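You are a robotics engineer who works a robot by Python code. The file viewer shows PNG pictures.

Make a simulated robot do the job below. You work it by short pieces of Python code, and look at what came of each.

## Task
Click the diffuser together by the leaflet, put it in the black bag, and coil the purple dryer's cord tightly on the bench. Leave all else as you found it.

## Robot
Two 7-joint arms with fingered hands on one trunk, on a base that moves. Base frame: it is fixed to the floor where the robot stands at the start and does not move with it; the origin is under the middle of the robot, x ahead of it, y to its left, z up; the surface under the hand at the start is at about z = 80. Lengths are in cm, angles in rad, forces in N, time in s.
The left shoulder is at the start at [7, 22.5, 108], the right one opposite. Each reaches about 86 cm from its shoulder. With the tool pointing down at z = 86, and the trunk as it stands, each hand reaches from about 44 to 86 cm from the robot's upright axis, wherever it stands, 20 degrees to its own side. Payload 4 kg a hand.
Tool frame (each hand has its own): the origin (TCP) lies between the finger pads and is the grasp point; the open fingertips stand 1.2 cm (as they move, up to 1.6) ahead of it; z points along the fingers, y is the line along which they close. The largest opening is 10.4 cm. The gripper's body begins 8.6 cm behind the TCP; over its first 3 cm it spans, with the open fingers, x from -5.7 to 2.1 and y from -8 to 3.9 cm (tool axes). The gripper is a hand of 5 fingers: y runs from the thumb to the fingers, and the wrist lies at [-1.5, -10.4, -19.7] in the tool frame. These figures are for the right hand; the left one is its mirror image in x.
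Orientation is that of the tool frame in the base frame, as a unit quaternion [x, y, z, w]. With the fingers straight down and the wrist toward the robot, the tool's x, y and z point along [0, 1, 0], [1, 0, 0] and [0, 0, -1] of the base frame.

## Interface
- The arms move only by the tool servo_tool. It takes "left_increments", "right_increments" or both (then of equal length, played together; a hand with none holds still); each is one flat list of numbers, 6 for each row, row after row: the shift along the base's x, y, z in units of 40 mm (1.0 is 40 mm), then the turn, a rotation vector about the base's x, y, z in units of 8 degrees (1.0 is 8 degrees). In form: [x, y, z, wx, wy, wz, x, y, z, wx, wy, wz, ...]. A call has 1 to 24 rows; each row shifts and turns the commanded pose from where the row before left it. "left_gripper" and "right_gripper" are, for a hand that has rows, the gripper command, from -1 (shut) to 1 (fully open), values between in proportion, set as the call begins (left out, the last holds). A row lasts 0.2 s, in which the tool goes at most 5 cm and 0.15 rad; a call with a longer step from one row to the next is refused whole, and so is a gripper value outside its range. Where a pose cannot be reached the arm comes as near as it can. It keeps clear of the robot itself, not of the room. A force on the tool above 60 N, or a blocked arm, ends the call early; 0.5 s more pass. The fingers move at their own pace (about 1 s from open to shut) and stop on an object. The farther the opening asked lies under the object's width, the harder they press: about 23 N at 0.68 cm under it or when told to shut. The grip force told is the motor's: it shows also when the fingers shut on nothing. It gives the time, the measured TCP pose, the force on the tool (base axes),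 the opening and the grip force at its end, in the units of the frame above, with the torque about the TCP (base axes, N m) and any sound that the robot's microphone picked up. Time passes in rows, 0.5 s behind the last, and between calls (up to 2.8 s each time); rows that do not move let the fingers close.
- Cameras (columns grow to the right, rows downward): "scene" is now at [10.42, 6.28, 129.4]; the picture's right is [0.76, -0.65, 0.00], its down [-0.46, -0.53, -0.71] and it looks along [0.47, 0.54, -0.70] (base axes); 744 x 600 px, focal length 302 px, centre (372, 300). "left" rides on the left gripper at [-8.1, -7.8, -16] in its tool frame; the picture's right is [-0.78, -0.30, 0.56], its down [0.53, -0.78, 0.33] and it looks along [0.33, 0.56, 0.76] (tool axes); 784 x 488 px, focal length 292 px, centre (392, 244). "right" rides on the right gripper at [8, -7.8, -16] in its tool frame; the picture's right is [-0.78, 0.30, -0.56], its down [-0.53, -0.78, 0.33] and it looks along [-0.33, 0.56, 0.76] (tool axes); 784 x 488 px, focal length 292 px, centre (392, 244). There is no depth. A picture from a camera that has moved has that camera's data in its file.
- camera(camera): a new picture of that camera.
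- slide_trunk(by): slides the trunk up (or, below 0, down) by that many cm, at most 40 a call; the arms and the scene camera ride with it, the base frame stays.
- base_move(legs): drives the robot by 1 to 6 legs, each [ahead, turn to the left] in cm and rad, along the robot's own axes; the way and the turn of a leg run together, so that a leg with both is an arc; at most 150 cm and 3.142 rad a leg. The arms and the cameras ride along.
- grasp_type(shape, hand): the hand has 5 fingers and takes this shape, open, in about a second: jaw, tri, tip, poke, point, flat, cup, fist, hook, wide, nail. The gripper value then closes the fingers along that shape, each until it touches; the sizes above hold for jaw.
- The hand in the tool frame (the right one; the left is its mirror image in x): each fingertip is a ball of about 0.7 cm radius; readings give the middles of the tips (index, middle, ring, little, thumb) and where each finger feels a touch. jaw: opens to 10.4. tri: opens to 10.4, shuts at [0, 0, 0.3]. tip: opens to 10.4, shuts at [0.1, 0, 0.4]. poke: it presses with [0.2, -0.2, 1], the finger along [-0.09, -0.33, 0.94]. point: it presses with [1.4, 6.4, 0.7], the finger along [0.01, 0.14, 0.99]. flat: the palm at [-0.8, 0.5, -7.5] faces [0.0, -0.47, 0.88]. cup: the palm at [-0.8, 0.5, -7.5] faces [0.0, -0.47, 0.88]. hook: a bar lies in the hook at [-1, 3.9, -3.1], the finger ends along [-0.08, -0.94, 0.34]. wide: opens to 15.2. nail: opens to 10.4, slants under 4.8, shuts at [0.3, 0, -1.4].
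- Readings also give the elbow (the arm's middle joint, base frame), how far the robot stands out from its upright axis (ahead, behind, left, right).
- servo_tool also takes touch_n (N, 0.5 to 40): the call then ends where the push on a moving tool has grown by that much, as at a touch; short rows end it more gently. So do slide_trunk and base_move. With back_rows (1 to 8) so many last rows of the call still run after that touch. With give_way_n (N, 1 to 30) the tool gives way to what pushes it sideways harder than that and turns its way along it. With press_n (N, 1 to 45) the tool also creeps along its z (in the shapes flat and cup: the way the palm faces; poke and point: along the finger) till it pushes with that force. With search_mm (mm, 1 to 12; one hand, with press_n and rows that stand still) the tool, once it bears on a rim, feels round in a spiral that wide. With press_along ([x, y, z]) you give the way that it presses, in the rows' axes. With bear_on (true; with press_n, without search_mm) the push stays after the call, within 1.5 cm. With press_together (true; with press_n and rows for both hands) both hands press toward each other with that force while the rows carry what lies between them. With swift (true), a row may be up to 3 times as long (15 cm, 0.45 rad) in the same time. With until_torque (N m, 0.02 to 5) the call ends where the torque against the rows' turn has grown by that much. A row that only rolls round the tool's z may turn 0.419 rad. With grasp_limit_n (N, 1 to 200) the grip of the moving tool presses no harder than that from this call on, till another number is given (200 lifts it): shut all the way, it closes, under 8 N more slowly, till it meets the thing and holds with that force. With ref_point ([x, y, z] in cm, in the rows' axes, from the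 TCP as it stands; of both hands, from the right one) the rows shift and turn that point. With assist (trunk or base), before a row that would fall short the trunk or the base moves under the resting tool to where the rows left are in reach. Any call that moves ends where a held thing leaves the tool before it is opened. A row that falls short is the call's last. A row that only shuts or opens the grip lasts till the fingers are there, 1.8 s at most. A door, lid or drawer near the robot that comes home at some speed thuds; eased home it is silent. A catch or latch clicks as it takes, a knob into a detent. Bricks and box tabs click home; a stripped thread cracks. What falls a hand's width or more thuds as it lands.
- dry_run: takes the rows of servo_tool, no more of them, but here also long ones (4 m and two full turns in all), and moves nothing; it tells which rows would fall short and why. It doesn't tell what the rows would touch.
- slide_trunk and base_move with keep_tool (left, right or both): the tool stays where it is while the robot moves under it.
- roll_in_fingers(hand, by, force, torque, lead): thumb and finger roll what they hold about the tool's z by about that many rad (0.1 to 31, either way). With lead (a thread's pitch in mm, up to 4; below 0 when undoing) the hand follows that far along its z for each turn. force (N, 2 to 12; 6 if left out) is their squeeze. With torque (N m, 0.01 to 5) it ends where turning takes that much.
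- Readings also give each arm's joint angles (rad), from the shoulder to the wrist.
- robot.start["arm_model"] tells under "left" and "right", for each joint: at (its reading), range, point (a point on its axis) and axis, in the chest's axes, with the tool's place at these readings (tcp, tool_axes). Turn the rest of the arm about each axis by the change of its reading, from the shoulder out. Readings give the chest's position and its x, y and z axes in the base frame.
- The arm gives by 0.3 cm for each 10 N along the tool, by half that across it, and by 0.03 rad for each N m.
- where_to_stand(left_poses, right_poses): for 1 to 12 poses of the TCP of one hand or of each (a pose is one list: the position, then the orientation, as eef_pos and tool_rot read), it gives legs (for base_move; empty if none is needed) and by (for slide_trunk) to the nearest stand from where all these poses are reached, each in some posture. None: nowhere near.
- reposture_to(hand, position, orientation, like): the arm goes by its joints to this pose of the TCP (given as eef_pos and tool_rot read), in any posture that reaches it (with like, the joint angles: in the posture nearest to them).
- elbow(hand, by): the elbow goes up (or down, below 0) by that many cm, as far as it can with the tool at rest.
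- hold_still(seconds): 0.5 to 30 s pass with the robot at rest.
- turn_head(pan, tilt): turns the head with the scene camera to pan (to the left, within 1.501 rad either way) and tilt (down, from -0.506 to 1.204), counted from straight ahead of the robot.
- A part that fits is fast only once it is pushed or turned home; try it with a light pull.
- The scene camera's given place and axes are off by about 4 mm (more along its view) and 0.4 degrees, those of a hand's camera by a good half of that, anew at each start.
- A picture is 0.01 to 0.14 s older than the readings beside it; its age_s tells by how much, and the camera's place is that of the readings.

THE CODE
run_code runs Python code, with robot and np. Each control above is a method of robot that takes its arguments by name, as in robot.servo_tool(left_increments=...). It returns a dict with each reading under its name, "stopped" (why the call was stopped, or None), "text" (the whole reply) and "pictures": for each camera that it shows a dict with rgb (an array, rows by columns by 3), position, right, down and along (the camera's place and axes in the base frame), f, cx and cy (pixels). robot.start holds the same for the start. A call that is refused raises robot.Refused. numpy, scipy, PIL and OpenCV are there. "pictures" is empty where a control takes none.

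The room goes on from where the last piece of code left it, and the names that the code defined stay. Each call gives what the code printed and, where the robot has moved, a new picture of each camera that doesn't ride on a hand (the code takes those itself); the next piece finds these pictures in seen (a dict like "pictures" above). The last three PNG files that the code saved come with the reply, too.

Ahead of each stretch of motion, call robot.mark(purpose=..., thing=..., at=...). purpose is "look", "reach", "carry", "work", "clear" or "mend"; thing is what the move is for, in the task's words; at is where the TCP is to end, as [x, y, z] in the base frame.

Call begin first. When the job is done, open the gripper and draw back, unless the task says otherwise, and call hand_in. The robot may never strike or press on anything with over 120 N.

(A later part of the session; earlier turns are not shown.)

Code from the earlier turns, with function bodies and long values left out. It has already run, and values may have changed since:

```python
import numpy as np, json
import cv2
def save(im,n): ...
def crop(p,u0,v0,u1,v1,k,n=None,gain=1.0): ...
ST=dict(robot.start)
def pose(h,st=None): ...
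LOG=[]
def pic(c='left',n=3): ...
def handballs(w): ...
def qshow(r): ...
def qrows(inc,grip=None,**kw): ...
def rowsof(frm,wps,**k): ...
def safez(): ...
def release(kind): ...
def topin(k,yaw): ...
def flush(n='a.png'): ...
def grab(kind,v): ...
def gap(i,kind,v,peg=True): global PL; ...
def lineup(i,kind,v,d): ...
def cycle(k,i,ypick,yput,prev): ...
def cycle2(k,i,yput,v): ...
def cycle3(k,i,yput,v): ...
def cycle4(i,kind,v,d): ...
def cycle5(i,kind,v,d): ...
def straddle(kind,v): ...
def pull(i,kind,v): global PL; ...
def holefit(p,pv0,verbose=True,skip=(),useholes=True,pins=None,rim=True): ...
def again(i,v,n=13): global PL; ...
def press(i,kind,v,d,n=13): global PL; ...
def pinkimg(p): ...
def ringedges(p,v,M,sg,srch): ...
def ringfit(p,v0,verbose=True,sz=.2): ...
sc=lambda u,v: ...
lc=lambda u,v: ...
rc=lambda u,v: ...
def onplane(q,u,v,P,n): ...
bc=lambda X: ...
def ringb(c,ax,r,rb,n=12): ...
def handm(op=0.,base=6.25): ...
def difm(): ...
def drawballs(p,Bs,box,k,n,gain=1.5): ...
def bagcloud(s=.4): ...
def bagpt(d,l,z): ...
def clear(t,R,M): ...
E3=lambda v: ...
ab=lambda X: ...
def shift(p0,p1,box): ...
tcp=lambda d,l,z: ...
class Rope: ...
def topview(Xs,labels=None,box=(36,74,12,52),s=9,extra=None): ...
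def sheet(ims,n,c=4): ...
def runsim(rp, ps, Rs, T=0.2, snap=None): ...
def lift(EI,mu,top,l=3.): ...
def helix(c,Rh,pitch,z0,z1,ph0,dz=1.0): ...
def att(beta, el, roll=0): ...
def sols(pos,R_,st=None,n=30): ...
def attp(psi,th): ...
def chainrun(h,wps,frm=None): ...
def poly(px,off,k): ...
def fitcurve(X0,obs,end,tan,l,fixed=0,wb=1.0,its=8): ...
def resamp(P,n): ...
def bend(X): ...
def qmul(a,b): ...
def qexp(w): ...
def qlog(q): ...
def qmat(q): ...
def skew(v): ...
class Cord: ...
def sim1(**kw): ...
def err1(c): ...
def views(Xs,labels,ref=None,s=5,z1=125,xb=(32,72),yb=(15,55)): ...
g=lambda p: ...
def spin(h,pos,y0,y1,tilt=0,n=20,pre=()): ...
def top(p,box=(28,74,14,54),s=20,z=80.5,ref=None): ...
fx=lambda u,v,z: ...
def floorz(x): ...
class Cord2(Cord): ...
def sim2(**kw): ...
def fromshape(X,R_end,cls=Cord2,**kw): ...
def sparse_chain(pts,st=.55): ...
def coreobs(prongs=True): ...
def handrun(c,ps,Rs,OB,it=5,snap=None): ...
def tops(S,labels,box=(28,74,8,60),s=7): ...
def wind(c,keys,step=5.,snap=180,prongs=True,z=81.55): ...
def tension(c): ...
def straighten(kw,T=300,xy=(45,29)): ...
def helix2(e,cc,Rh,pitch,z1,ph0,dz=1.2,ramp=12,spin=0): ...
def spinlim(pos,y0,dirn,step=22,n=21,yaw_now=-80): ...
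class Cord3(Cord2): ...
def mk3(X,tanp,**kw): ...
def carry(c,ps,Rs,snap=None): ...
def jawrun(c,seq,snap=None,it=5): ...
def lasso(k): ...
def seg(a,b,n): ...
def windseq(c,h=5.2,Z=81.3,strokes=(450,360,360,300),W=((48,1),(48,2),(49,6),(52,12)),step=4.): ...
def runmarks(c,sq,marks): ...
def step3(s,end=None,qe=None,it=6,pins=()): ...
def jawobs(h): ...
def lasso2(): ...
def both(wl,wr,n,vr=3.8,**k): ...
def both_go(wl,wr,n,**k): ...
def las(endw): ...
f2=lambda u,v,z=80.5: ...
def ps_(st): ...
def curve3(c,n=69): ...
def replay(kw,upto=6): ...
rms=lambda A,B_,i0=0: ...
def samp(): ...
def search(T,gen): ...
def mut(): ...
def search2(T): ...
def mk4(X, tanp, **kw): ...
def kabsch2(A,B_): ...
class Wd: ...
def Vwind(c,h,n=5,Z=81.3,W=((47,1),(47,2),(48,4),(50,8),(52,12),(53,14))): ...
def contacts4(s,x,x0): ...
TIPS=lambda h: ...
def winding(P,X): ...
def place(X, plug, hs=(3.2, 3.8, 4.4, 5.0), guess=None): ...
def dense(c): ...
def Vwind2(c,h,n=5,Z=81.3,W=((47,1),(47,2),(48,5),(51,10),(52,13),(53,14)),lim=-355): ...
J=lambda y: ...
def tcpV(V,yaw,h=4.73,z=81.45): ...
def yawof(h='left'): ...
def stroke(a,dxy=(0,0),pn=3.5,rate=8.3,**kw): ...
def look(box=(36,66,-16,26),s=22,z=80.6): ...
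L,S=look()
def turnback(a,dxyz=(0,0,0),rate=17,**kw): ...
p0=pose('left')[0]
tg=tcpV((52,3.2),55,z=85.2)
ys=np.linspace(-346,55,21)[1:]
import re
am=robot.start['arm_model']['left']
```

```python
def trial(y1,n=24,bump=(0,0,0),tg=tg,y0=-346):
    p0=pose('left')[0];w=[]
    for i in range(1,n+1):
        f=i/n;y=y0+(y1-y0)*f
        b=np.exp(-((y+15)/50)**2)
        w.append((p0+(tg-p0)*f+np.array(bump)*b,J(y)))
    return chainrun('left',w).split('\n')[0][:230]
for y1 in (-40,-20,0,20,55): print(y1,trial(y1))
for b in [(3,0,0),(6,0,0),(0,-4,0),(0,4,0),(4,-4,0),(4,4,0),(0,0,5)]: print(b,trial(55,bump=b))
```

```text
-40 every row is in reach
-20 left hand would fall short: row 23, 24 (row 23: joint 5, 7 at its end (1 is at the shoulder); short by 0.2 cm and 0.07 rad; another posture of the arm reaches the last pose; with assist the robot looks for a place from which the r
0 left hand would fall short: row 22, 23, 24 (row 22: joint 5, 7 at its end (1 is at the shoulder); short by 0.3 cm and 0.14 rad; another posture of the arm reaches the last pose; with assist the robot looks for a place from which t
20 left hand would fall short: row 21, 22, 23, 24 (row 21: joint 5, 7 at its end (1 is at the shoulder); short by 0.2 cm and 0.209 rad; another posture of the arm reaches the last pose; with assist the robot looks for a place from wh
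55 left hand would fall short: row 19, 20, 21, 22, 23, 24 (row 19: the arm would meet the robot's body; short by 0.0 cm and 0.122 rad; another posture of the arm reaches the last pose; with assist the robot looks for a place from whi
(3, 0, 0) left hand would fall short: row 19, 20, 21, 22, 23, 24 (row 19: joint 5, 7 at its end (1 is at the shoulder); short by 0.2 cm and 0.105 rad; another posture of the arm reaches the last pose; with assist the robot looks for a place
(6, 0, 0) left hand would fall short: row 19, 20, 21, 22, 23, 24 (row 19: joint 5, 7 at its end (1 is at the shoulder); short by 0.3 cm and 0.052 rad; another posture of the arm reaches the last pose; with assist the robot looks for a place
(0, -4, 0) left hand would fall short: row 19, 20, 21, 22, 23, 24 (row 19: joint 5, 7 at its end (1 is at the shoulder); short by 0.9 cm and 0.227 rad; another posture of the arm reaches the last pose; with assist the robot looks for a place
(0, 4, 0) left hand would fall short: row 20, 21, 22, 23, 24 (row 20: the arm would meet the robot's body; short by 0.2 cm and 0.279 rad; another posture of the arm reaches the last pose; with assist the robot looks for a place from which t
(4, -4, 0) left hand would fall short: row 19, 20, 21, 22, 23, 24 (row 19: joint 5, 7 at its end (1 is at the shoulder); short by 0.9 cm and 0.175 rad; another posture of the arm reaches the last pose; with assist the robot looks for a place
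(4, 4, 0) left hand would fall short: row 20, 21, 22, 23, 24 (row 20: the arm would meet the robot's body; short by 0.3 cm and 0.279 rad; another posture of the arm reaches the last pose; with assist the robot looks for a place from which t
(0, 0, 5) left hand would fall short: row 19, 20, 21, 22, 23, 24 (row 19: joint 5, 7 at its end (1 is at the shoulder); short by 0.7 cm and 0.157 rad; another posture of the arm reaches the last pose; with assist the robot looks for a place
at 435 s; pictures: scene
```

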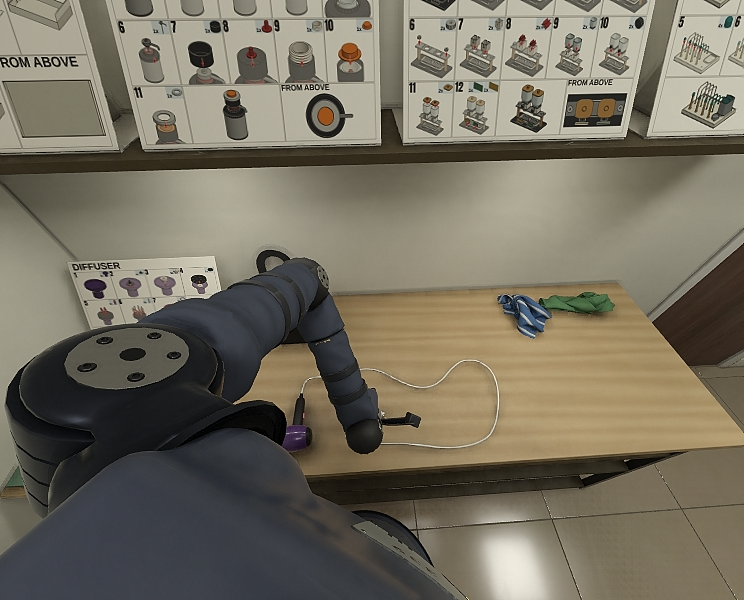

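```python
from scipy.spatial.transform import Rotation as Rot
from scipy.optimize import least_squares
AM=robot.start['arm_model']['left']
def fkL(q):
    Rm=Rot.identity();t=np.zeros(3);pts=[]
    for i in range(7):
        a=np.array(AM['axis'][i]);a/=np.linalg.norm(a);p=np.array(AM['point'][i])
        pts.append(Rm.apply(p)+t)
        Ri=Rot.from_rotvec(a*(q[i]-AM['at'][i]))
        t=Rm.apply(p-Ri.apply(p))+t;Rm=Rm*Ri
    P=Rm.apply(AM['tcp'])+t;Rt=Rm*Rot.from_matrix(np.array(AM['tool_axes']).T)
    C=Rot.from_matrix(np.array(ST['chest axes']).T);c=np.array(ST['chest position'])
    return C.apply(P)+c,C*Rt,C.apply(np.array(pts))+c
q=np.array(ST['left_joint angles']);P,R_,pts=fkL(q);print(P,pose('left')[0],(R_.inv()*pose('left')[1]).magnitude());print(pts)
def ikL(P,R,q0,ey=None,we=.3):
    def f(q):
        p,r,pts=fkL(q);e=np.r_[p-P,20*(r*R.inv()).as_rotvec(),0.02*(q-q0)]
        if ey is not None: e=np.r_[e,we*(pts[3][1]-ey)]
        return e
    return least_squares(f,q0).x
np.set_printoptions(precision=2,suppress=True,linewidth=160)
for ey in (10,20,30,36):
    print('elbow y',ey);qq=q.copy()
    for y in np.arange(-346,100,10):
        qq=ikL(np.array([48.5,0.5,85]),J(y),qq,ey if y>-250 else 14+(ey-14)*(y+346)/96)
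        if (y+346)%40==0: print(y,qq,fkL(qq)[2][3])
```

```text
[47.75  1.41 84.53] [47.73  1.44 84.56] 0.004101085401397736
[[ 20.43   9.81 143.81]
 [ 23.98  15.85 143.81]
 [ 32.84  15.69 139.4 ]
 [ 52.69  14.52 127.48]
 [ 48.69  10.36 119.17]
 [ 36.74   1.91 103.99]
 [ 40.07   2.35  99.64]]
elbow y 10
-346 [ 1.08  0.45 -2.46  1.75 -2.83  1.36 -0.22] [ 53.03  14.   128.14]
-306 [ 1.02  0.39 -2.24  1.59 -2.36  1.48  0.06] [ 51.89  12.33 126.44]
-266 [ 1.04  0.35 -2.15  1.37 -1.88  1.42  0.36] [ 51.91  10.67 126.9 ]
-226 [ 1.12  0.34 -2.25  1.2  -1.34  1.22  0.59] [ 52.96  10.   129.02]
-186 [ 1.24  0.35 -2.54  1.15 -0.63  0.91  0.69] [ 54.36  10.   132.15]
-146 [ 1.34  0.35 -2.87  1.27  0.34  0.63  0.46] [ 55.24  10.   134.77]
-106 [ 1.37  0.34 -3.06  1.48  1.5   0.62 -0.03] [ 55.46  10.   135.59]
-66 [ 1.33  0.34 -3.05  1.68  2.36  0.85 -0.27] [ 55.16  10.   134.5 ]
-26 [ 1.25  0.34 -2.88  1.78  3.    1.11 -0.23] [ 54.39  10.   132.22]
14 [ 1.16  0.33 -2.62  1.75  3.53  1.31 -0.08] [ 53.33  10.   129.77]
54 [ 1.09  0.33 -2.36  1.59  4.    1.41  0.13] [ 52.39  10.   127.95]
94 [ 1.07  0.33 -2.2   1.37  4.44  1.4   0.37] [ 52.11  10.   127.46]
elbow y 20
-346 [ 1.08  0.45 -2.46  1.75 -2.83  1.36 -0.22] [ 53.03  14.   128.14]
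-306 [ 0.85  0.48 -1.97  1.59 -2.54  1.6  -0.08] [ 49.9  16.5 123.3]
-266 [ 0.38  0.38 -1.08  1.38 -2.73  1.91 -0.08] [ 40.21  18.56 115.14]
-226 [ 0.52  0.42 -1.11  1.22 -2.22  1.8   0.48] [ 43.84  17.95 117.47]
-186 [ 0.43  0.45 -0.84  1.15 -2.03  1.69  0.88] [ 42.47  20.   116.72]
-146 [ 0.13  0.27 -0.14  1.27 -2.29  1.7   1.19] [ 33.54  20.   112.44]
-106 [-0.08  0.13  0.16  1.48 -2.35  1.47  1.59] [ 25.72  20.   111.06]
-66 [-0.28  0.    0.23  1.68 -2.48  1.08  2.11] [ 18.05  20.   111.55]
-26 [-0.42 -0.06  0.1   1.78 -3.03  0.72  3.07] [ 13.11  20.   112.87]
14 [-0.38 -0.03 -0.16  1.75 -3.79  0.98  4.32] [ 14.42  20.   112.44]
54 [-0.11  0.15 -0.51  1.59 -3.68  1.64  5.18] [ 24.45  20.   111.02]
94 [ 0.38  0.38 -1.08  1.38 -2.73  1.91  6.21] [ 40.2   18.74 115.15]
elbow y 30
-346 [ 1.08  0.45 -2.46  1.75 -2.83  1.36 -0.22] [ 53.03  14.   128.14]
-306 [ 0.58  0.53 -1.59  1.59 -2.79  1.72 -0.31] [ 45.5   20.67 119.18]
-266 [ 0.36  0.42 -1.07  1.44 -2.73  1.89 -0.07] [ 40.15  20.03 115.28]
-226 [ 0.49  0.47 -1.1   1.31 -2.21  1.77  0.49] [ 43.76  19.85 117.63]
-186 [ 0.52  0.58 -1.1   1.24 -1.82  1.52  0.95] [ 45.37  22.37 119.46]
-146 [ 0.44  0.71 -1.05  1.3  -1.58  1.17  1.38] [ 44.58  27.08 120.52]
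-106 [-0.03  0.56 -0.38  1.48 -1.93  1.07  1.85] [ 33.48  30.   115.48]
-66 [-0.3   0.39 -0.14  1.68 -2.35  0.8   2.49] [ 24.09  30.   113.93]
-26 [-0.38  0.34 -0.27  1.78 -3.21  0.71  3.73] [ 20.91  30.   114.09]
14 [ 0.01  0.59 -0.96  1.75 -3.46  1.35  5.05] [ 33.81  29.78 115.49]
54 [ 0.17  0.47 -1.02  1.62 -3.22  1.75  5.59] [ 35.99  24.29 114.19]
94 [ 0.35  0.43 -1.06  1.46 -2.73  1.89  6.21] [ 40.13  20.48 115.34]
elbow y 36
-346 [ 1.08  0.45 -2.46  1.75 -2.83  1.36 -0.22] [ 53.03  14.   128.14]
-306 [ 0.23  0.46 -1.09  1.59 -3.16  1.77 -0.64] [ 37.4   23.16 114.5 ]
-266 [ 0.35  0.44 -1.06  1.47 -2.73  1.88 -0.07] [ 40.1   20.87 115.39]
-226 [ 0.47  0.5  -1.09  1.35 -2.21  1.75  0.5 ] [ 43.69  20.92 117.75]
-186 [ 0.5   0.6  -1.09  1.29 -1.82  1.5   0.96] [ 45.18  23.45 119.61]
-146 [ 0.42  0.73 -1.03  1.34 -1.59  1.15  1.39] [ 44.27  28.01 120.71]
-106 [ 0.22  0.84 -0.93  1.49 -1.62  0.72  1.94] [ 41.22  32.89 121.34]
-66 [ 0.    0.86 -0.84  1.68 -2.5   0.41  3.23] [ 37.32  35.77 121.05]
-26 [-0.08  0.76 -0.87  1.79 -3.38  0.79  4.49] [ 34.44  34.86 118.87]
14 [-0.01  0.61 -0.95  1.77 -3.46  1.32  5.06] [ 33.73  30.56 115.86]
54 [ 0.15  0.49 -1.01  1.65 -3.22  1.72  5.59] [ 35.89  25.23 114.43]
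94 [ 0.34  0.46 -1.06  1.49 -2.73  1.87  6.21] [ 40.06  21.48 115.48]
at 435 s; pictures: none, as the robot has not moved
```

```python
def swiv(q):
    _,_,pts=fkL(q);s,e,w=pts[1],pts[3],pts[5];n=(w-s)/np.linalg.norm(w-s);u=np.array([0,0,1.])-n*n[2];u/=np.linalg.norm(u);v=np.cross(n,u)
    d=e-s;return np.degrees(np.arctan2(d@v,d@u))
def ikS(P,R,q0,sw):
    def f(q):
        p,r,pts=fkL(q);return np.r_[p-P,20*(r*R.inv()).as_rotvec(),0.01*(q-q0),.1*(swiv(q)-sw)]
    return least_squares(f,q0).x
for t in LOG[-12:]:
    qq=np.array(eval(re.findall(r'left_joint angles: ([^\n]*)',t)[0]));P,R_,pts=fkL(qq);yv=R_.apply([0,1,0]);print(qq,round(swiv(qq)),round(np.degrees(np.arctan2(yv[1],yv[0]))),pts[3])
q_76=np.array([0.686, 0.881, -1.888, 1.541, -0.593, -0.176, 1.669])
for sw in (-20,-30,-40,-50,-60,-70):
    print('sw',sw);qq=q.copy();out=[]
    for y in np.arange(-346,100,10):
        qq=ikS(np.array([48.5,0.5,85]),J(y),qq,sw)
        if (y+346)%40==0: print(y,qq,fkL(qq)[2][3])
```

```text
[ 1.31  0.04 -1.43  1.15  0.46 -0.66  2.17] -104 -15 [ 51.18  -1.1  135.7 ]
[ 1.38  0.38 -2.48  1.53  0.18  0.12  1.09] -49 -115 [ 55.67   9.9  136.49]
[ 1.06  0.48 -2.23  1.11 -0.84  0.91  0.77] -54 -178 [ 53.04  14.99 128.06]
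[ 1.02  0.49 -2.16  1.09 -0.9   0.93  0.79] -58 -178 [ 52.55  15.44 127.19]
[ 1.02  0.49 -2.17  1.09 -0.9   0.93  0.79] -58 -178 [ 52.55  15.44 127.18]
[ 1.14  0.58 -2.2   1.29 -0.95  0.92  0.89] -58 -178 [ 54.35  17.26 130.83]
[ 0.96  0.93 -2.14  1.68 -0.55 -0.16  1.56] -53 -88 [ 51.23  29.27 130.77]
[ 0.77  0.91 -1.98  1.62 -0.54 -0.21  1.66] -58 -76 [ 49.2   29.91 127.72]
[ 0.69  0.88 -1.89  1.54 -0.59 -0.18  1.67] -61 -76 [ 48.13  29.78 126.04]
[ 1.    0.34 -2.19  1.07 -1.3   1.18  0.63] -63 144 [ 51.26  10.69 125.86]
[ 1.04  0.33 -2.58  1.62 -2.81  1.29 -0.09] -53 14 [ 51.58  10.86 126.3 ]
[ 1.05  0.46 -2.46  1.75 -2.87  1.38 -0.2 ] -61 14 [ 52.69  14.52 127.48]
sw -20
-346 [ 1.29 -0.03 -2.99  1.75 -2.56  1.11  0.31] [ 50.21  -1.05 132.88]
-306 [ 1.34 -0.16 -2.98  1.59 -1.84  0.89  0.43] [ 48.    -4.88 134.51]
-266 [ 1.35 -0.11 -2.93  1.37 -1.15  0.84  0.32] [ 49.09  -3.67 134.79]
-226 [ 1.33  0.02 -2.89  1.2  -0.62  0.88  0.33] [ 51.37   0.05 134.14]
-186 [ 1.32  0.2  -2.84  1.15 -0.22  0.83  0.47] [ 53.71   5.3  133.9 ]
-146 [ 1.32  0.39 -2.8   1.27  0.22  0.62  0.54] [ 55.37  11.3  134.49]
-106 [ 1.32  0.55 -2.79  1.48  1.17  0.4   0.07] [ 55.8   16.4  134.84]
-66 [ 1.27  0.57 -2.79  1.68  2.34  0.66 -0.53] [ 55.45  17.44 133.81]
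-26 [ 1.25  0.34 -2.88  1.78  3.    1.11 -0.23] [ 54.39  10.   132.22]
14 [ 1.29 -0.03 -2.99  1.75  3.72  1.11  0.31] [ 50.21  -1.05 132.88]
54 [ 1.34 -0.16 -2.98  1.59  4.44  0.89  0.43] [ 48.    -4.88 134.51]
94 [ 1.35 -0.11 -2.93  1.37  5.14  0.84  0.32] [ 49.09  -3.67 134.79]
sw -30
-346 [ 1.27  0.1  -2.87  1.75 -2.62  1.19  0.18] [ 51.89   2.55 132.1 ]
-306 [ 1.31 -0.05 -2.86  1.59 -1.93  1.01  0.38] [ 49.98  -1.85 133.61]
-266 [ 1.32 -0.01 -2.8   1.37 -1.31  0.95  0.37] [ 50.66  -0.96 133.89]
-226 [ 1.3   0.11 -2.74  1.2  -0.82  0.95  0.43] [ 52.38   2.58 133.3 ]
-186 [ 1.28  0.29 -2.68  1.15 -0.45  0.87  0.6 ] [ 54.22   7.88 133.08]
-146 [ 1.28  0.48 -2.64  1.27 -0.07  0.61  0.73] [ 55.39  14.2  133.62]
-106 [ 1.26  0.65 -2.62  1.48  0.87  0.3   0.26] [ 55.29  19.74 133.93]
-66 [ 1.21  0.69 -2.64  1.68  2.36  0.57 -0.69] [ 54.75  21.19 132.96]
-26 [ 1.21  0.46 -2.75  1.78  2.96  1.09 -0.39] [ 54.6   14.04 131.49]
14 [ 1.27  0.1  -2.87  1.75  3.66  1.19  0.18] [ 51.89   2.55 132.1 ]
54 [ 1.31 -0.05 -2.86  1.59  4.35  1.01  0.38] [ 49.98  -1.85 133.61]
94 [ 1.32 -0.01 -2.8   1.37  4.97  0.95  0.37] [ 50.66  -0.96 133.89]
sw -40
-346 [ 1.22  0.22 -2.74  1.75 -2.68  1.25  0.05] [ 52.94   6.31 131.03]
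-306 [ 1.27  0.07 -2.73  1.59 -2.02  1.13  0.32] [ 51.42   1.37 132.4 ]
-266 [ 1.28  0.09 -2.66  1.37 -1.46  1.06  0.39] [ 51.78   1.85 132.66]
-226 [ 1.26  0.2  -2.58  1.2  -1.01  1.03  0.5 ] [ 53.     5.12 132.15]
-186 [ 1.23  0.37 -2.52  1.15 -0.66  0.92  0.7 ] [ 54.36  10.38 131.96]
-146 [ 1.21  0.57 -2.47  1.27 -0.35  0.63  0.91] [ 55.    16.96 132.43]
-106 [ 1.17  0.74 -2.44  1.48  0.38  0.23  0.64] [ 54.31  22.86 132.69]
-66 [ 1.11  0.79 -2.45  1.68  2.42  0.48 -0.89] [ 53.48  24.71 131.8 ]
-26 [ 1.14  0.58 -2.6   1.78  2.93  1.06 -0.54] [ 54.16  18.01 130.49]
14 [ 1.22  0.22 -2.74  1.75  3.6   1.25  0.05] [ 52.94   6.31 131.03]
54 [ 1.27  0.07 -2.73  1.59  4.26  1.13  0.32] [ 51.42   1.37 132.4 ]
94 [ 1.28  0.09 -2.66  1.37  4.83  1.06  0.39] [ 51.78   1.85 132.66]
sw -50
-346 [ 1.16  0.34 -2.61  1.75 -2.75  1.31 -0.08] [ 53.34  10.12 129.72]
-306 [ 1.22  0.17 -2.6   1.59 -2.12  1.24  0.26] [ 52.29   4.67 130.9 ]
-266 [ 1.22  0.18 -2.51  1.37 -1.59  1.17  0.4 ] [ 52.4    4.67 131.15]
-226 [ 1.2   0.27 -2.42  1.2  -1.17  1.12  0.56] [ 53.2    7.58 130.73]
-186 [ 1.17  0.43 -2.34  1.15 -0.85  0.98  0.79] [ 54.12  12.75 130.58]
-146 [ 1.13  0.64 -2.27  1.27 -0.61  0.68  1.06] [ 54.22  19.5  130.96]
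-106 [ 1.06  0.82 -2.22  1.48 -0.28  0.22  1.19] [ 52.9   25.67 131.16]
-66 [ 0.98  0.88 -2.23  1.68  2.53  0.39 -1.14] [ 51.69  27.88 130.38]
-26 [ 1.04  0.68 -2.43  1.78  2.91  1.03 -0.7 ] [ 53.07  21.78 129.26]
14 [ 1.16  0.34 -2.61  1.75  3.53  1.31 -0.08] [ 53.34  10.12 129.72]
54 [ 1.22  0.17 -2.6   1.59  4.17  1.24  0.26] [ 52.29   4.67 130.9 ]
94 [ 1.22  0.18 -2.51  1.37  4.69  1.17  0.4 ] [ 52.4    4.67 131.15]
sw -60
-346 [ 1.08  0.44 -2.46  1.75 -2.83  1.35 -0.21] [ 53.06  13.86 128.21]
-306 [ 1.15  0.27 -2.45  1.59 -2.22  1.34  0.18] [ 52.55   7.96 129.16]
-266 [ 1.15  0.26 -2.36  1.37 -1.72  1.28  0.39] [ 52.51   7.41 129.39]
-226 [ 1.13  0.34 -2.26  1.2  -1.33  1.22  0.59] [ 52.98   9.91 129.09]
-186 [ 1.09  0.49 -2.16  1.15 -1.03  1.06  0.86] [ 53.51  14.9  128.98]
-146 [ 1.02  0.7  -2.07  1.27 -0.84  0.75  1.18] [ 53.08  21.73 129.26]
-106 [ 0.91  0.88 -1.98  1.48 -0.81  0.28  1.61] [ 51.09  28.08 129.38]
-66 [ 0.8   0.94 -1.97  1.68 -3.56  0.33  4.82] [ 49.43  30.62 128.74]
-26 [ 0.92  0.78 -2.23  1.78 -3.4   0.99  5.42] [ 51.35  25.24 127.83]
14 [ 1.08  0.44 -2.46  1.75 -2.83  1.35  6.07] [ 53.06  13.86 128.21]
54 [ 1.15  0.27 -2.45  1.59 -2.22  1.34  6.47] [ 52.55   7.96 129.16]
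94 [ 1.15  0.26 -2.36  1.37 -1.72  1.28  6.67] [ 52.51   7.41 129.39]
sw -70
-346 [ 0.98  0.54 -2.3   1.75 -2.91  1.39 -0.35] [ 52.12  17.42 126.53]
-306 [ 1.06  0.36 -2.3   1.59 -2.32  1.44  0.1 ] [ 52.2   11.13 127.24]
-266 [ 1.07  0.33 -2.2   1.37 -1.85  1.4   0.37] [ 52.11  10.   127.45]
-226 [ 1.04  0.39 -2.08  1.2  -1.48  1.32  0.61] [ 52.35  12.01 127.28]
-186 [ 0.99  0.54 -1.96  1.15 -1.2   1.15  0.91] [ 52.55  16.77 127.21]
-146 [ 0.9   0.73 -1.84  1.27 -1.04  0.84  1.27] [ 51.61  23.59 127.38]
-106 [ 0.73  0.91 -1.71  1.48 -1.14  0.39  1.81] [ 48.95  30.03 127.42]
-66 [ 0.59  0.97 -1.67  1.68 -3.26  0.29  4.39] [ 46.77  32.83 126.92]
-26 [ 0.75  0.84 -2.    1.78 -3.41  0.96  5.26] [ 49.08  28.29 126.25]
14 [ 0.98  0.54 -2.3   1.75 -2.91  1.39  5.93] [ 52.12  17.42 126.53]
54 [ 1.06  0.36 -2.3   1.59 -2.32  1.44  6.38] [ 52.2   11.13 127.24]
94 [ 1.07  0.33 -2.2   1.37 -1.85  1.4   6.65] [ 52.11  10.   127.45]
at 435 s; pictures: none, as the robot has not moved
```

```python
robot.mark(purpose='reach',thing="purple dryer's cord",at=[49.4,-0.8,81.3])
r=turnback(190,(0.3,-0.6,0.7))
print(yawof(),ST['left_joint angles'],swiv(np.array(ST['left_joint angles'])))
L1,S1=look()
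```

```text
t=438.3 pos=[47.88, 0.83, 85.36] F=[-1.1, -0.1, -0.4] w=7.93 gf=0.0 []
-156.13102027981276 [0.588, 0.702, -1.276, 1.269, -1.492, 1.19, 1.278] -96.3188389667185
at 438 s; pictures: scene, b.png, a.png
```

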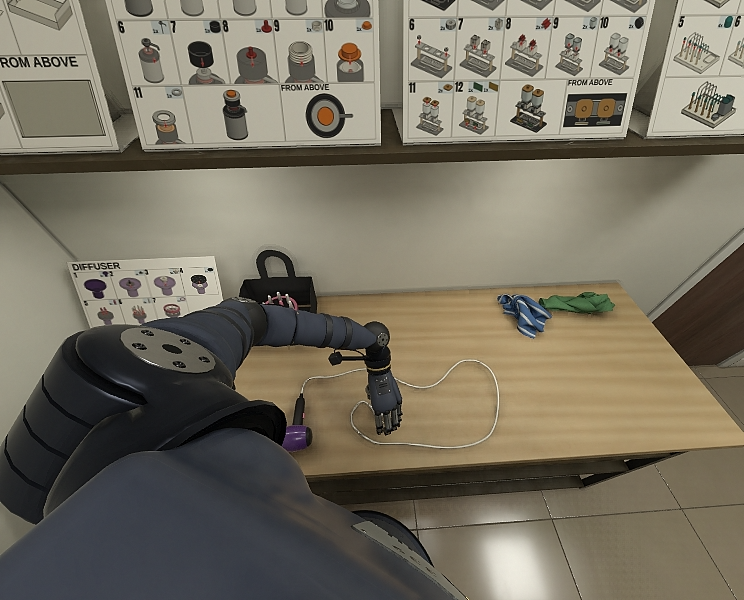

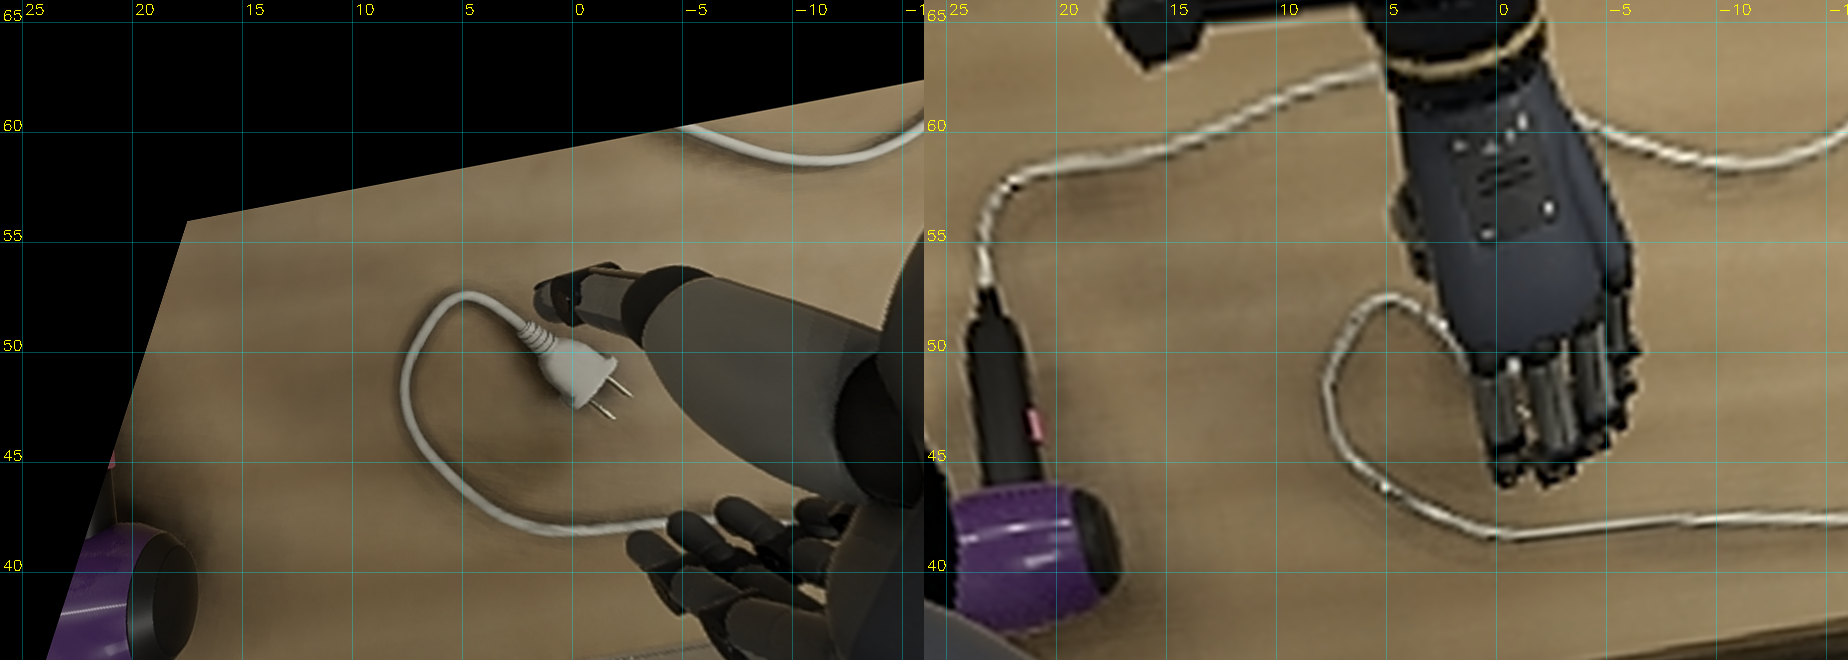

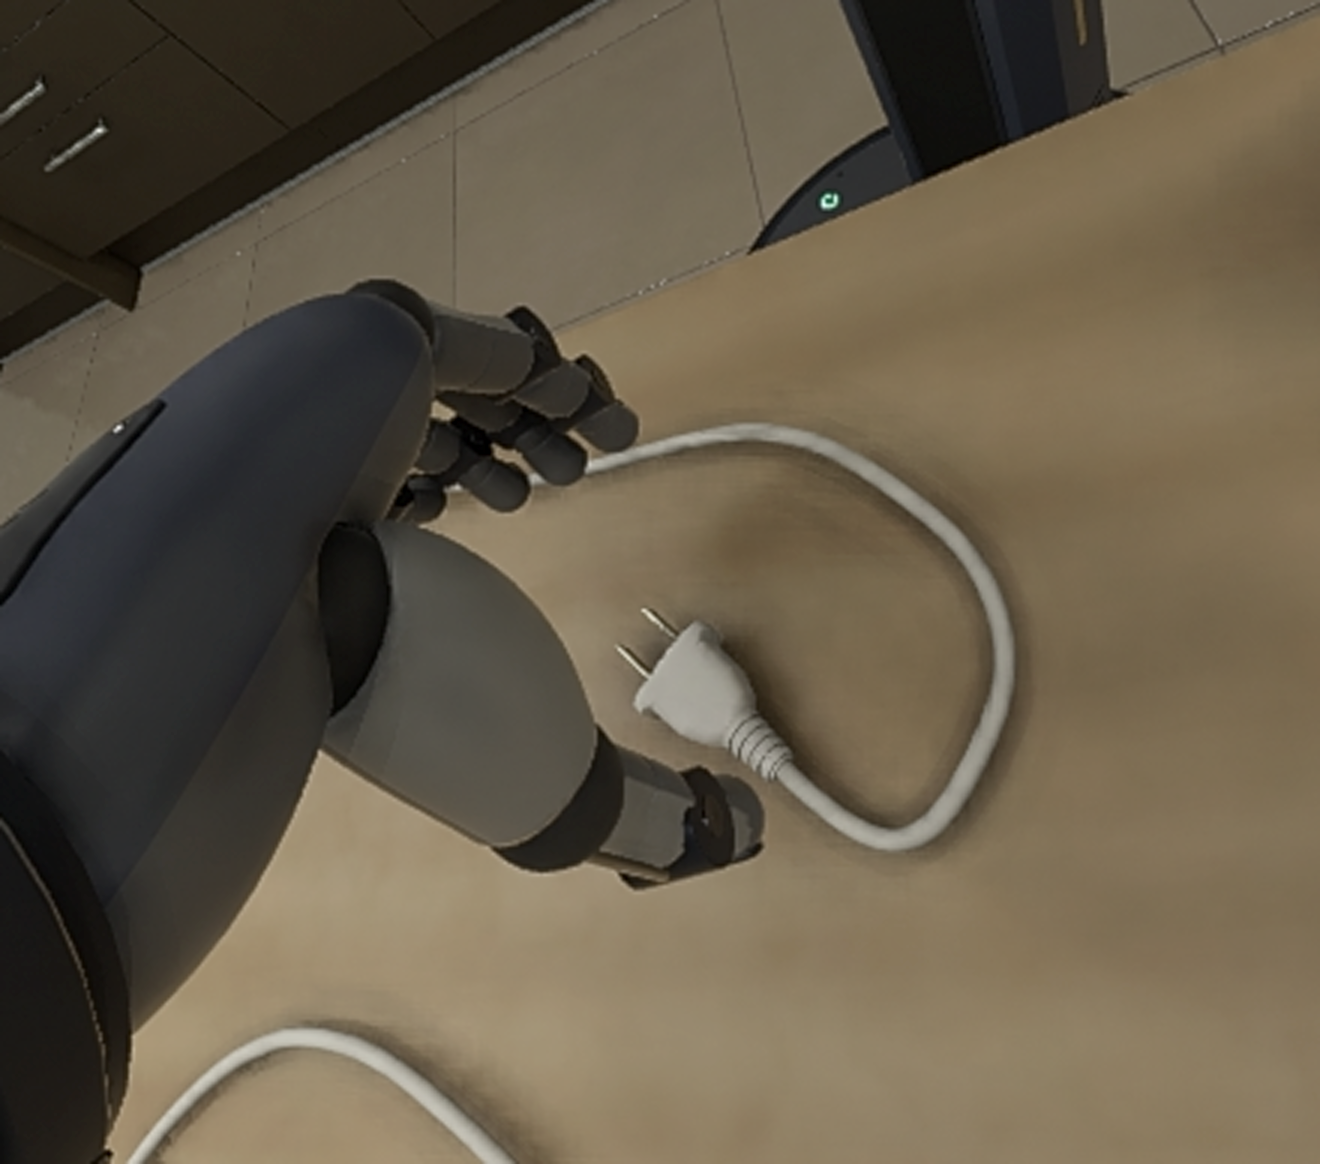

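```python
def pathB(y0,y1,tg,m=0,phi=0,yc=-80,wd=45,n=24,dz=None,bump=(0,0,0)):
    p0=pose('left')[0];w=[]
    g=lambda y:np.exp(-((y-yc)/wd)**2)
    for i in range(1,n+1):
        f=i/n;y=y0+(y1-y0)*f
        b=max(0,g(y)-(g(y0)*(1-f)+g(y1)*f))
        Rb=Rot.from_rotvec(np.radians(m*b)*np.array([np.cos(np.radians(phi)),np.sin(np.radians(phi)),0]))
        w.append((p0+(tg-p0)*f+np.array([0,0,(m*.1 if dz is None else dz)*b])+np.array(bump)*b,Rb*J(y)))
    return w
y0=yawof()
print(chainrun('left',pathB(y0,50,tg)).split('\n')[0][:150])
for m in (10,18,26):
    for phi in range(0,360,45):
        print(m,phi,chainrun('left',pathB(y0,50,tg,m,phi)).split('\n')[0][:130])
```

```text
every row is in reach
10 0 every row is in reach
10 45 every row is in reach
10 90 every row is in reach
10 135 every row is in reach
10 180 every row is in reach
10 225 every row is in reach
10 270 every row is in reach
10 315 every row is in reach
18 0 left hand would fall short: row 13, 14, 15, 16, 17, 18, 19, 20, 21, 22, 23, 24 (row 13: joint 5, 7 at its end (1 is at the shoulde
18 45 left hand would fall short: row 14, 15, 16, 17, 18, 19, 20, 21, 22, 23, 24 (row 14: joint 5, 7 at its end (1 is at the shoulder); 
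18 90 every row is in reach
18 135 every row is in reach
18 180 every row is in reach
18 225 every row is in reach
18 270 every row is in reach
18 315 left hand would fall short: row 12, 13, 14, 15, 16, 17, 18, 19, 20, 21, 22, 23, 24 (row 12: joint 5 at its end (1 is at the should
26 0 left hand would fall short: row 12, 13, 14, 15, 16, 17, 18, 19, 20, 21, 22, 23, 24 (row 12: joint 5, 7 at its end (1 is at the sho
26 45 left hand would fall short: row 14, 15, 16, 17, 18, 19, 20, 21, 22, 23, 24 (row 14: joint 5, 7 at its end (1 is at the shoulder); 
26 90 every row is in reach
26 135 every row is in reach
26 180 every row is in reach
26 225 every row is in reach
26 270 left hand would fall short: row 15, 16, 17, 18, 19, 20, 21, 22, 23, 24 (row 15: the arm would meet the robot's body; short by 0.4 
26 315 left hand would fall short: row 9, 10, 11, 12, 13, 14, 15, 16, 17, 18, 19, 20, 21, 22, 23, 24 (row 9: joint 5, 7 at its end (1 is
at 438 s; pictures: scene
```

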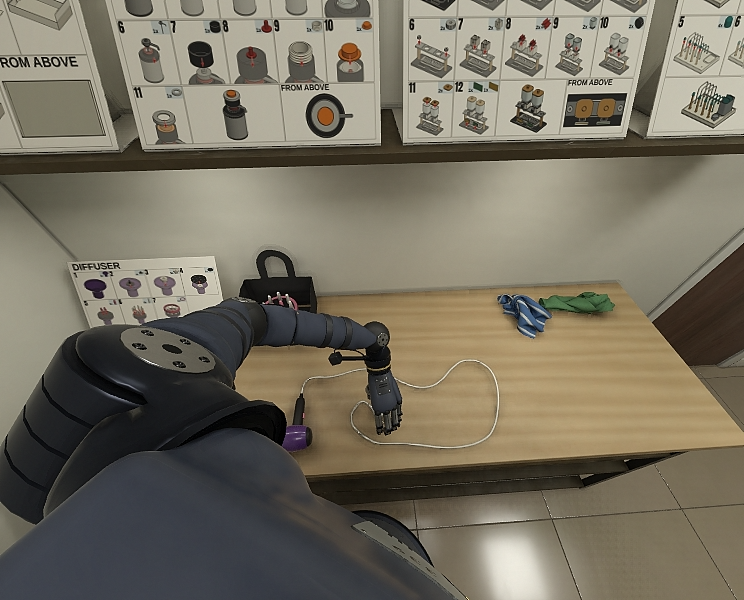

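```python
box=(44,56,-4,9)
save(np.hstack([top(L,box,60,80.7),top(L1,box,60,80.7)]),'b.png')
```

```text
at 438 s; pictures: b.png
```

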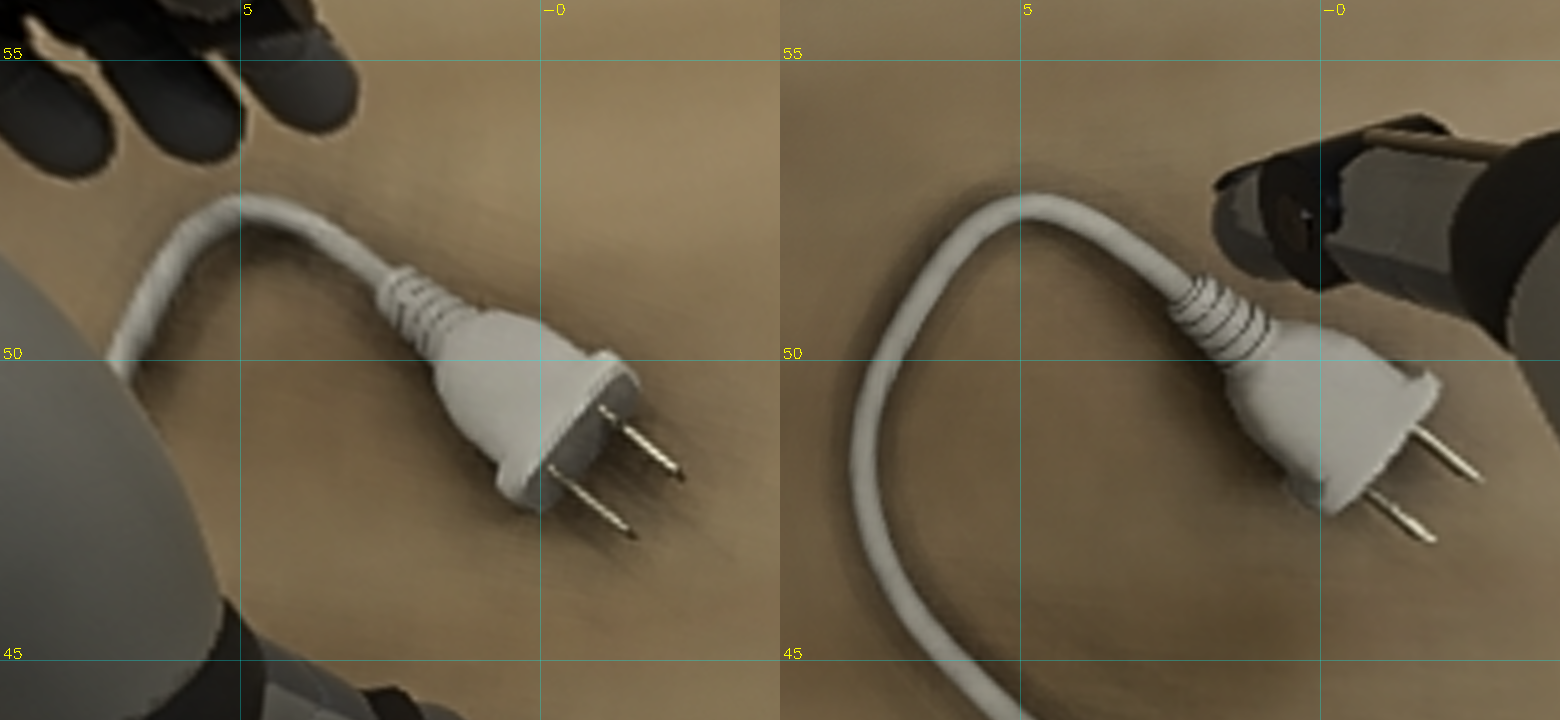

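```python
tg=tcpV((51.75,3.03),50,z=83.4);print(tg)
def turnto(y0,y1,tg,zlate=6):
    p0=pose('left')[0];n=int(np.ceil(abs(y1-y0)/8.58));rows=[]
    d=tg-p0
    wz=np.zeros(n);wz[-zlate:]=1/zlate
    wx=np.zeros(n);wx[:n-2]=1/(n-2)
    for i in range(n): rows.append([d[0]*wx[i],d[1]*wx[i],d[2]*wz[i],0,0,(y1-y0)/n])
    return rows
def flat(rows): return [float(v) for a in rows for v in (list(np.array(a[:3])/4)+list(np.array((list(a)+[0,0,0])[3:6])/8))]
rows=turnto(yawof(),49.5,tg,4);print(len(rows),robot.dry_run(left_increments=flat(rows))['text'][:200])
robot.mark(purpose='reach',thing="purple dryer's cord",at=[float(tg[0]),float(tg[1]),81.3])
r=qrows(rows)
print(yawof(),ST['left_joint angles'],ST['left_elbow'])
def tipsxy():
    t,R=pose('left');return t+R.apply(np.array(ST['left_fingertips']))
def lookV(box=(42,58,-7,10),s=50,z=80.7):
    L=pic('left',4);im=top(L,box,s,z);x0,x1,y0,y1=box
    for P in tipsxy()[[0,1,2,4]]: cv2.circle(im,(int((y1-P[1])*s),int((x1-P[0])*s)),int(.7*s),(255,0,0),1)
    save(im,'b.png');crop(L,180,100,620,488,3,'a.png',1.2);return L
L=lookV()
```

```text
[48.84 -0.7  83.4 ]
24 every row is in reach
left fingertips at the last pose, as now bent (base frame): [[52.3, 2.3, 83.0], [51.0, 3.5, 82.9], [49.7, 4.6, 83.2], [48.5, 5.6, 84.6], [45.6, -4.5, 83.1]]
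t=444.9 pos=[48.56, -0.85, 83.31] F=[-0.8, 0.5, 0.0] w=7.93 gf=0.1 []
49.3606687731659 [0.342, 0.466, -1.272, 1.518, 0.058, -1.7, 2.557] [39.98, 21.46, 115.32]
at 445 s; pictures: scene, b.png, a.png
```

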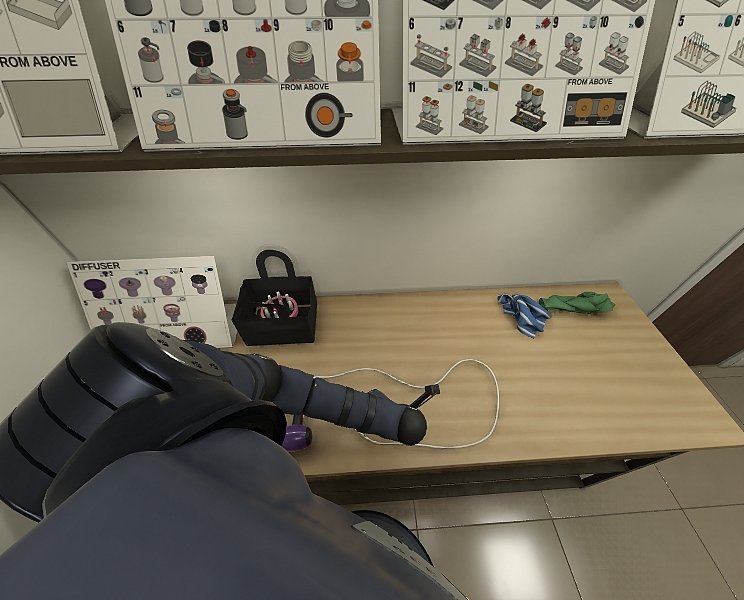

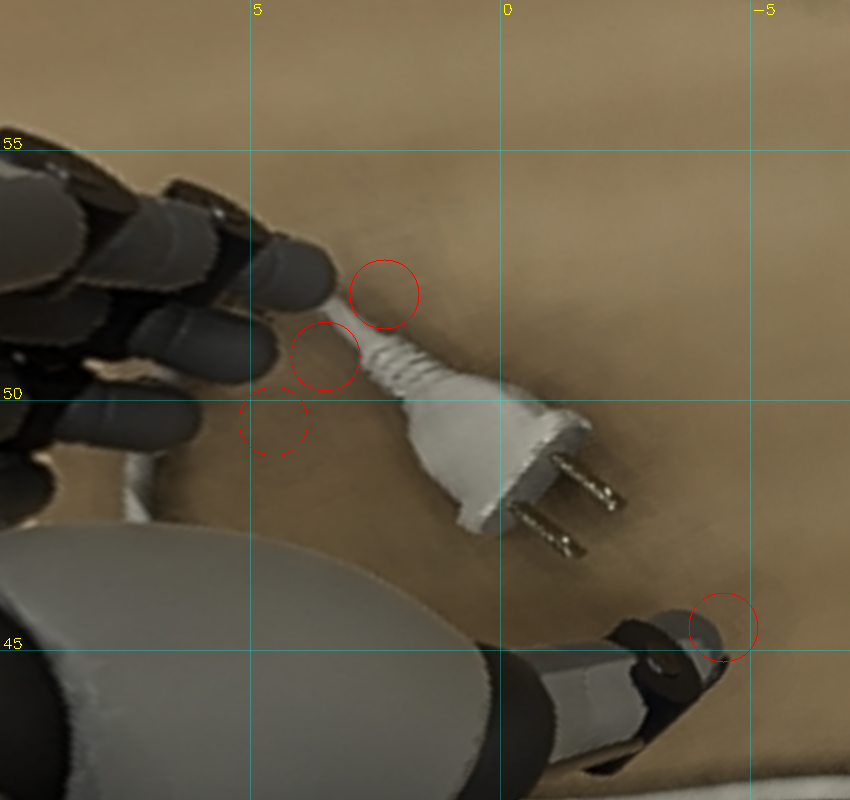

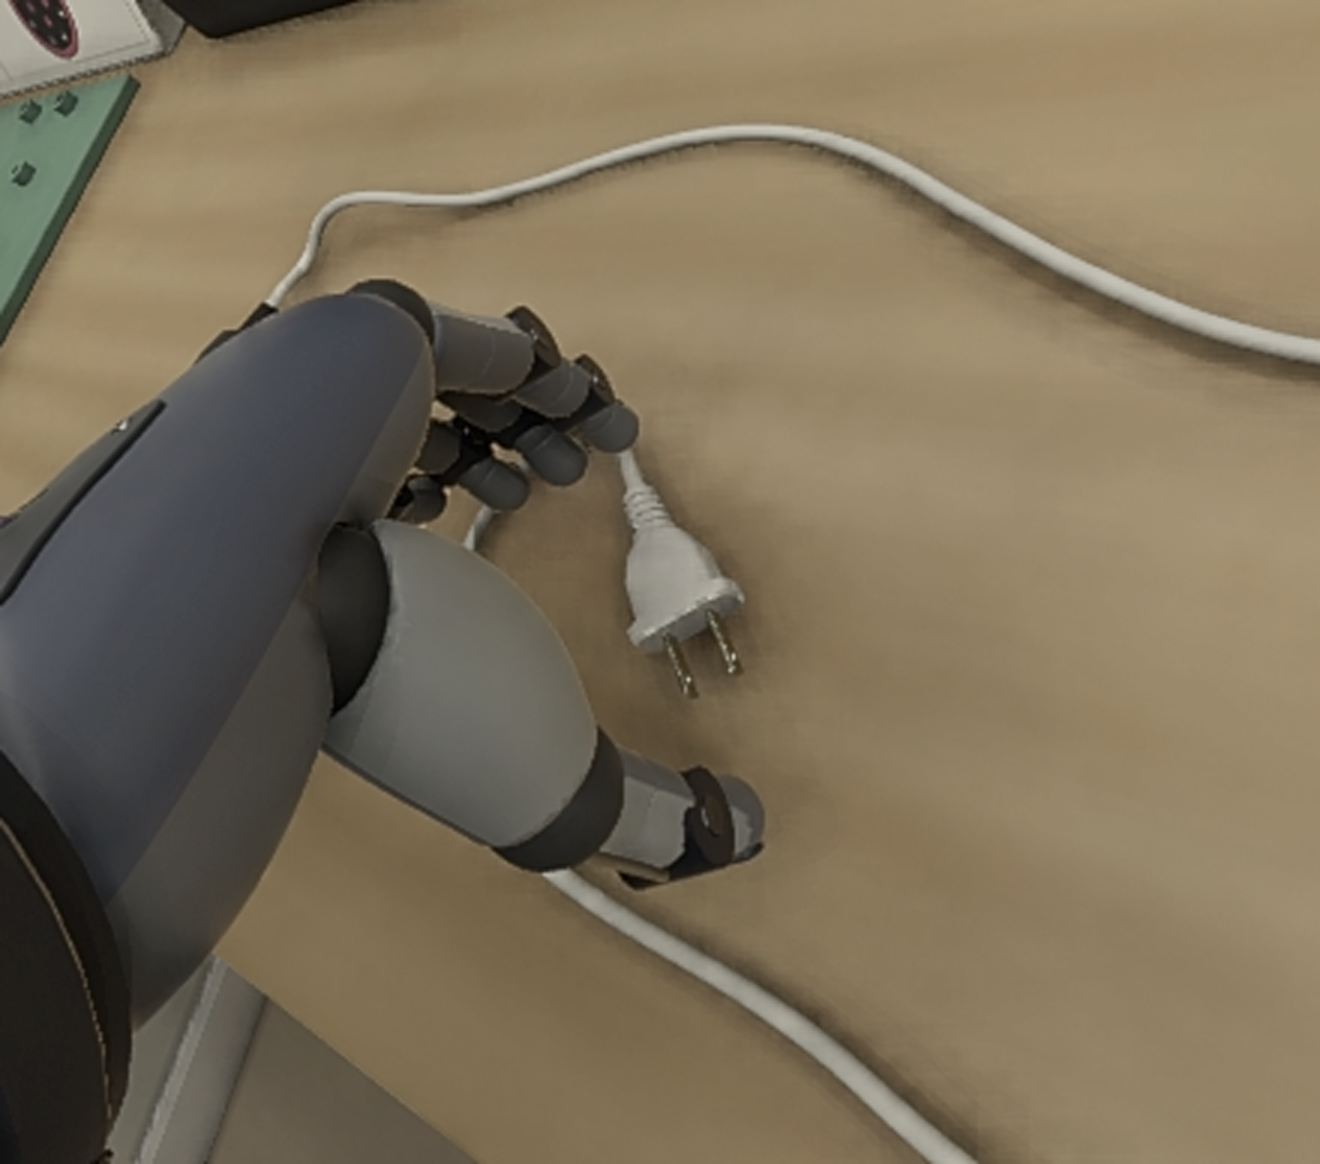

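```python
r=qrows([[.2,.2,-.6],[.05,.05,-.5],[0,0,-.4],[0,0,-.3],[0,0,-.25],[0,0,-.2],[0,0,-.15]],touch_n=2.5)
L=lookV()
print(chainrun('left',[(pose('left')[0]+np.array([-1.2,2.0,0])*(i+1)/24,J(49.4-(i+1)*8.3)) for i in range(24)])[:200])
```

```text
t=447.0 pos=[49.08, -0.49, 81.27] F=[-0.6, 0.3, -0.2] w=7.87 gf=0.0 ["stopped in row 7 (left hand): the force on the tool changed by as much as was asked; the commanded pose now lies on the row's line, as far along as the tool got"]
every row is in reach
left fingertips at the last pose, as now bent (base frame): [[43.4, -0.5, 80.9], [44.3, -2.0, 80.8], [45.0, -3.5, 81.1], [45.9, -4.9, 82.4], [51.9, 3.7, 81.0]]
at 447 s; pictures: scene, b.png, a.png
```

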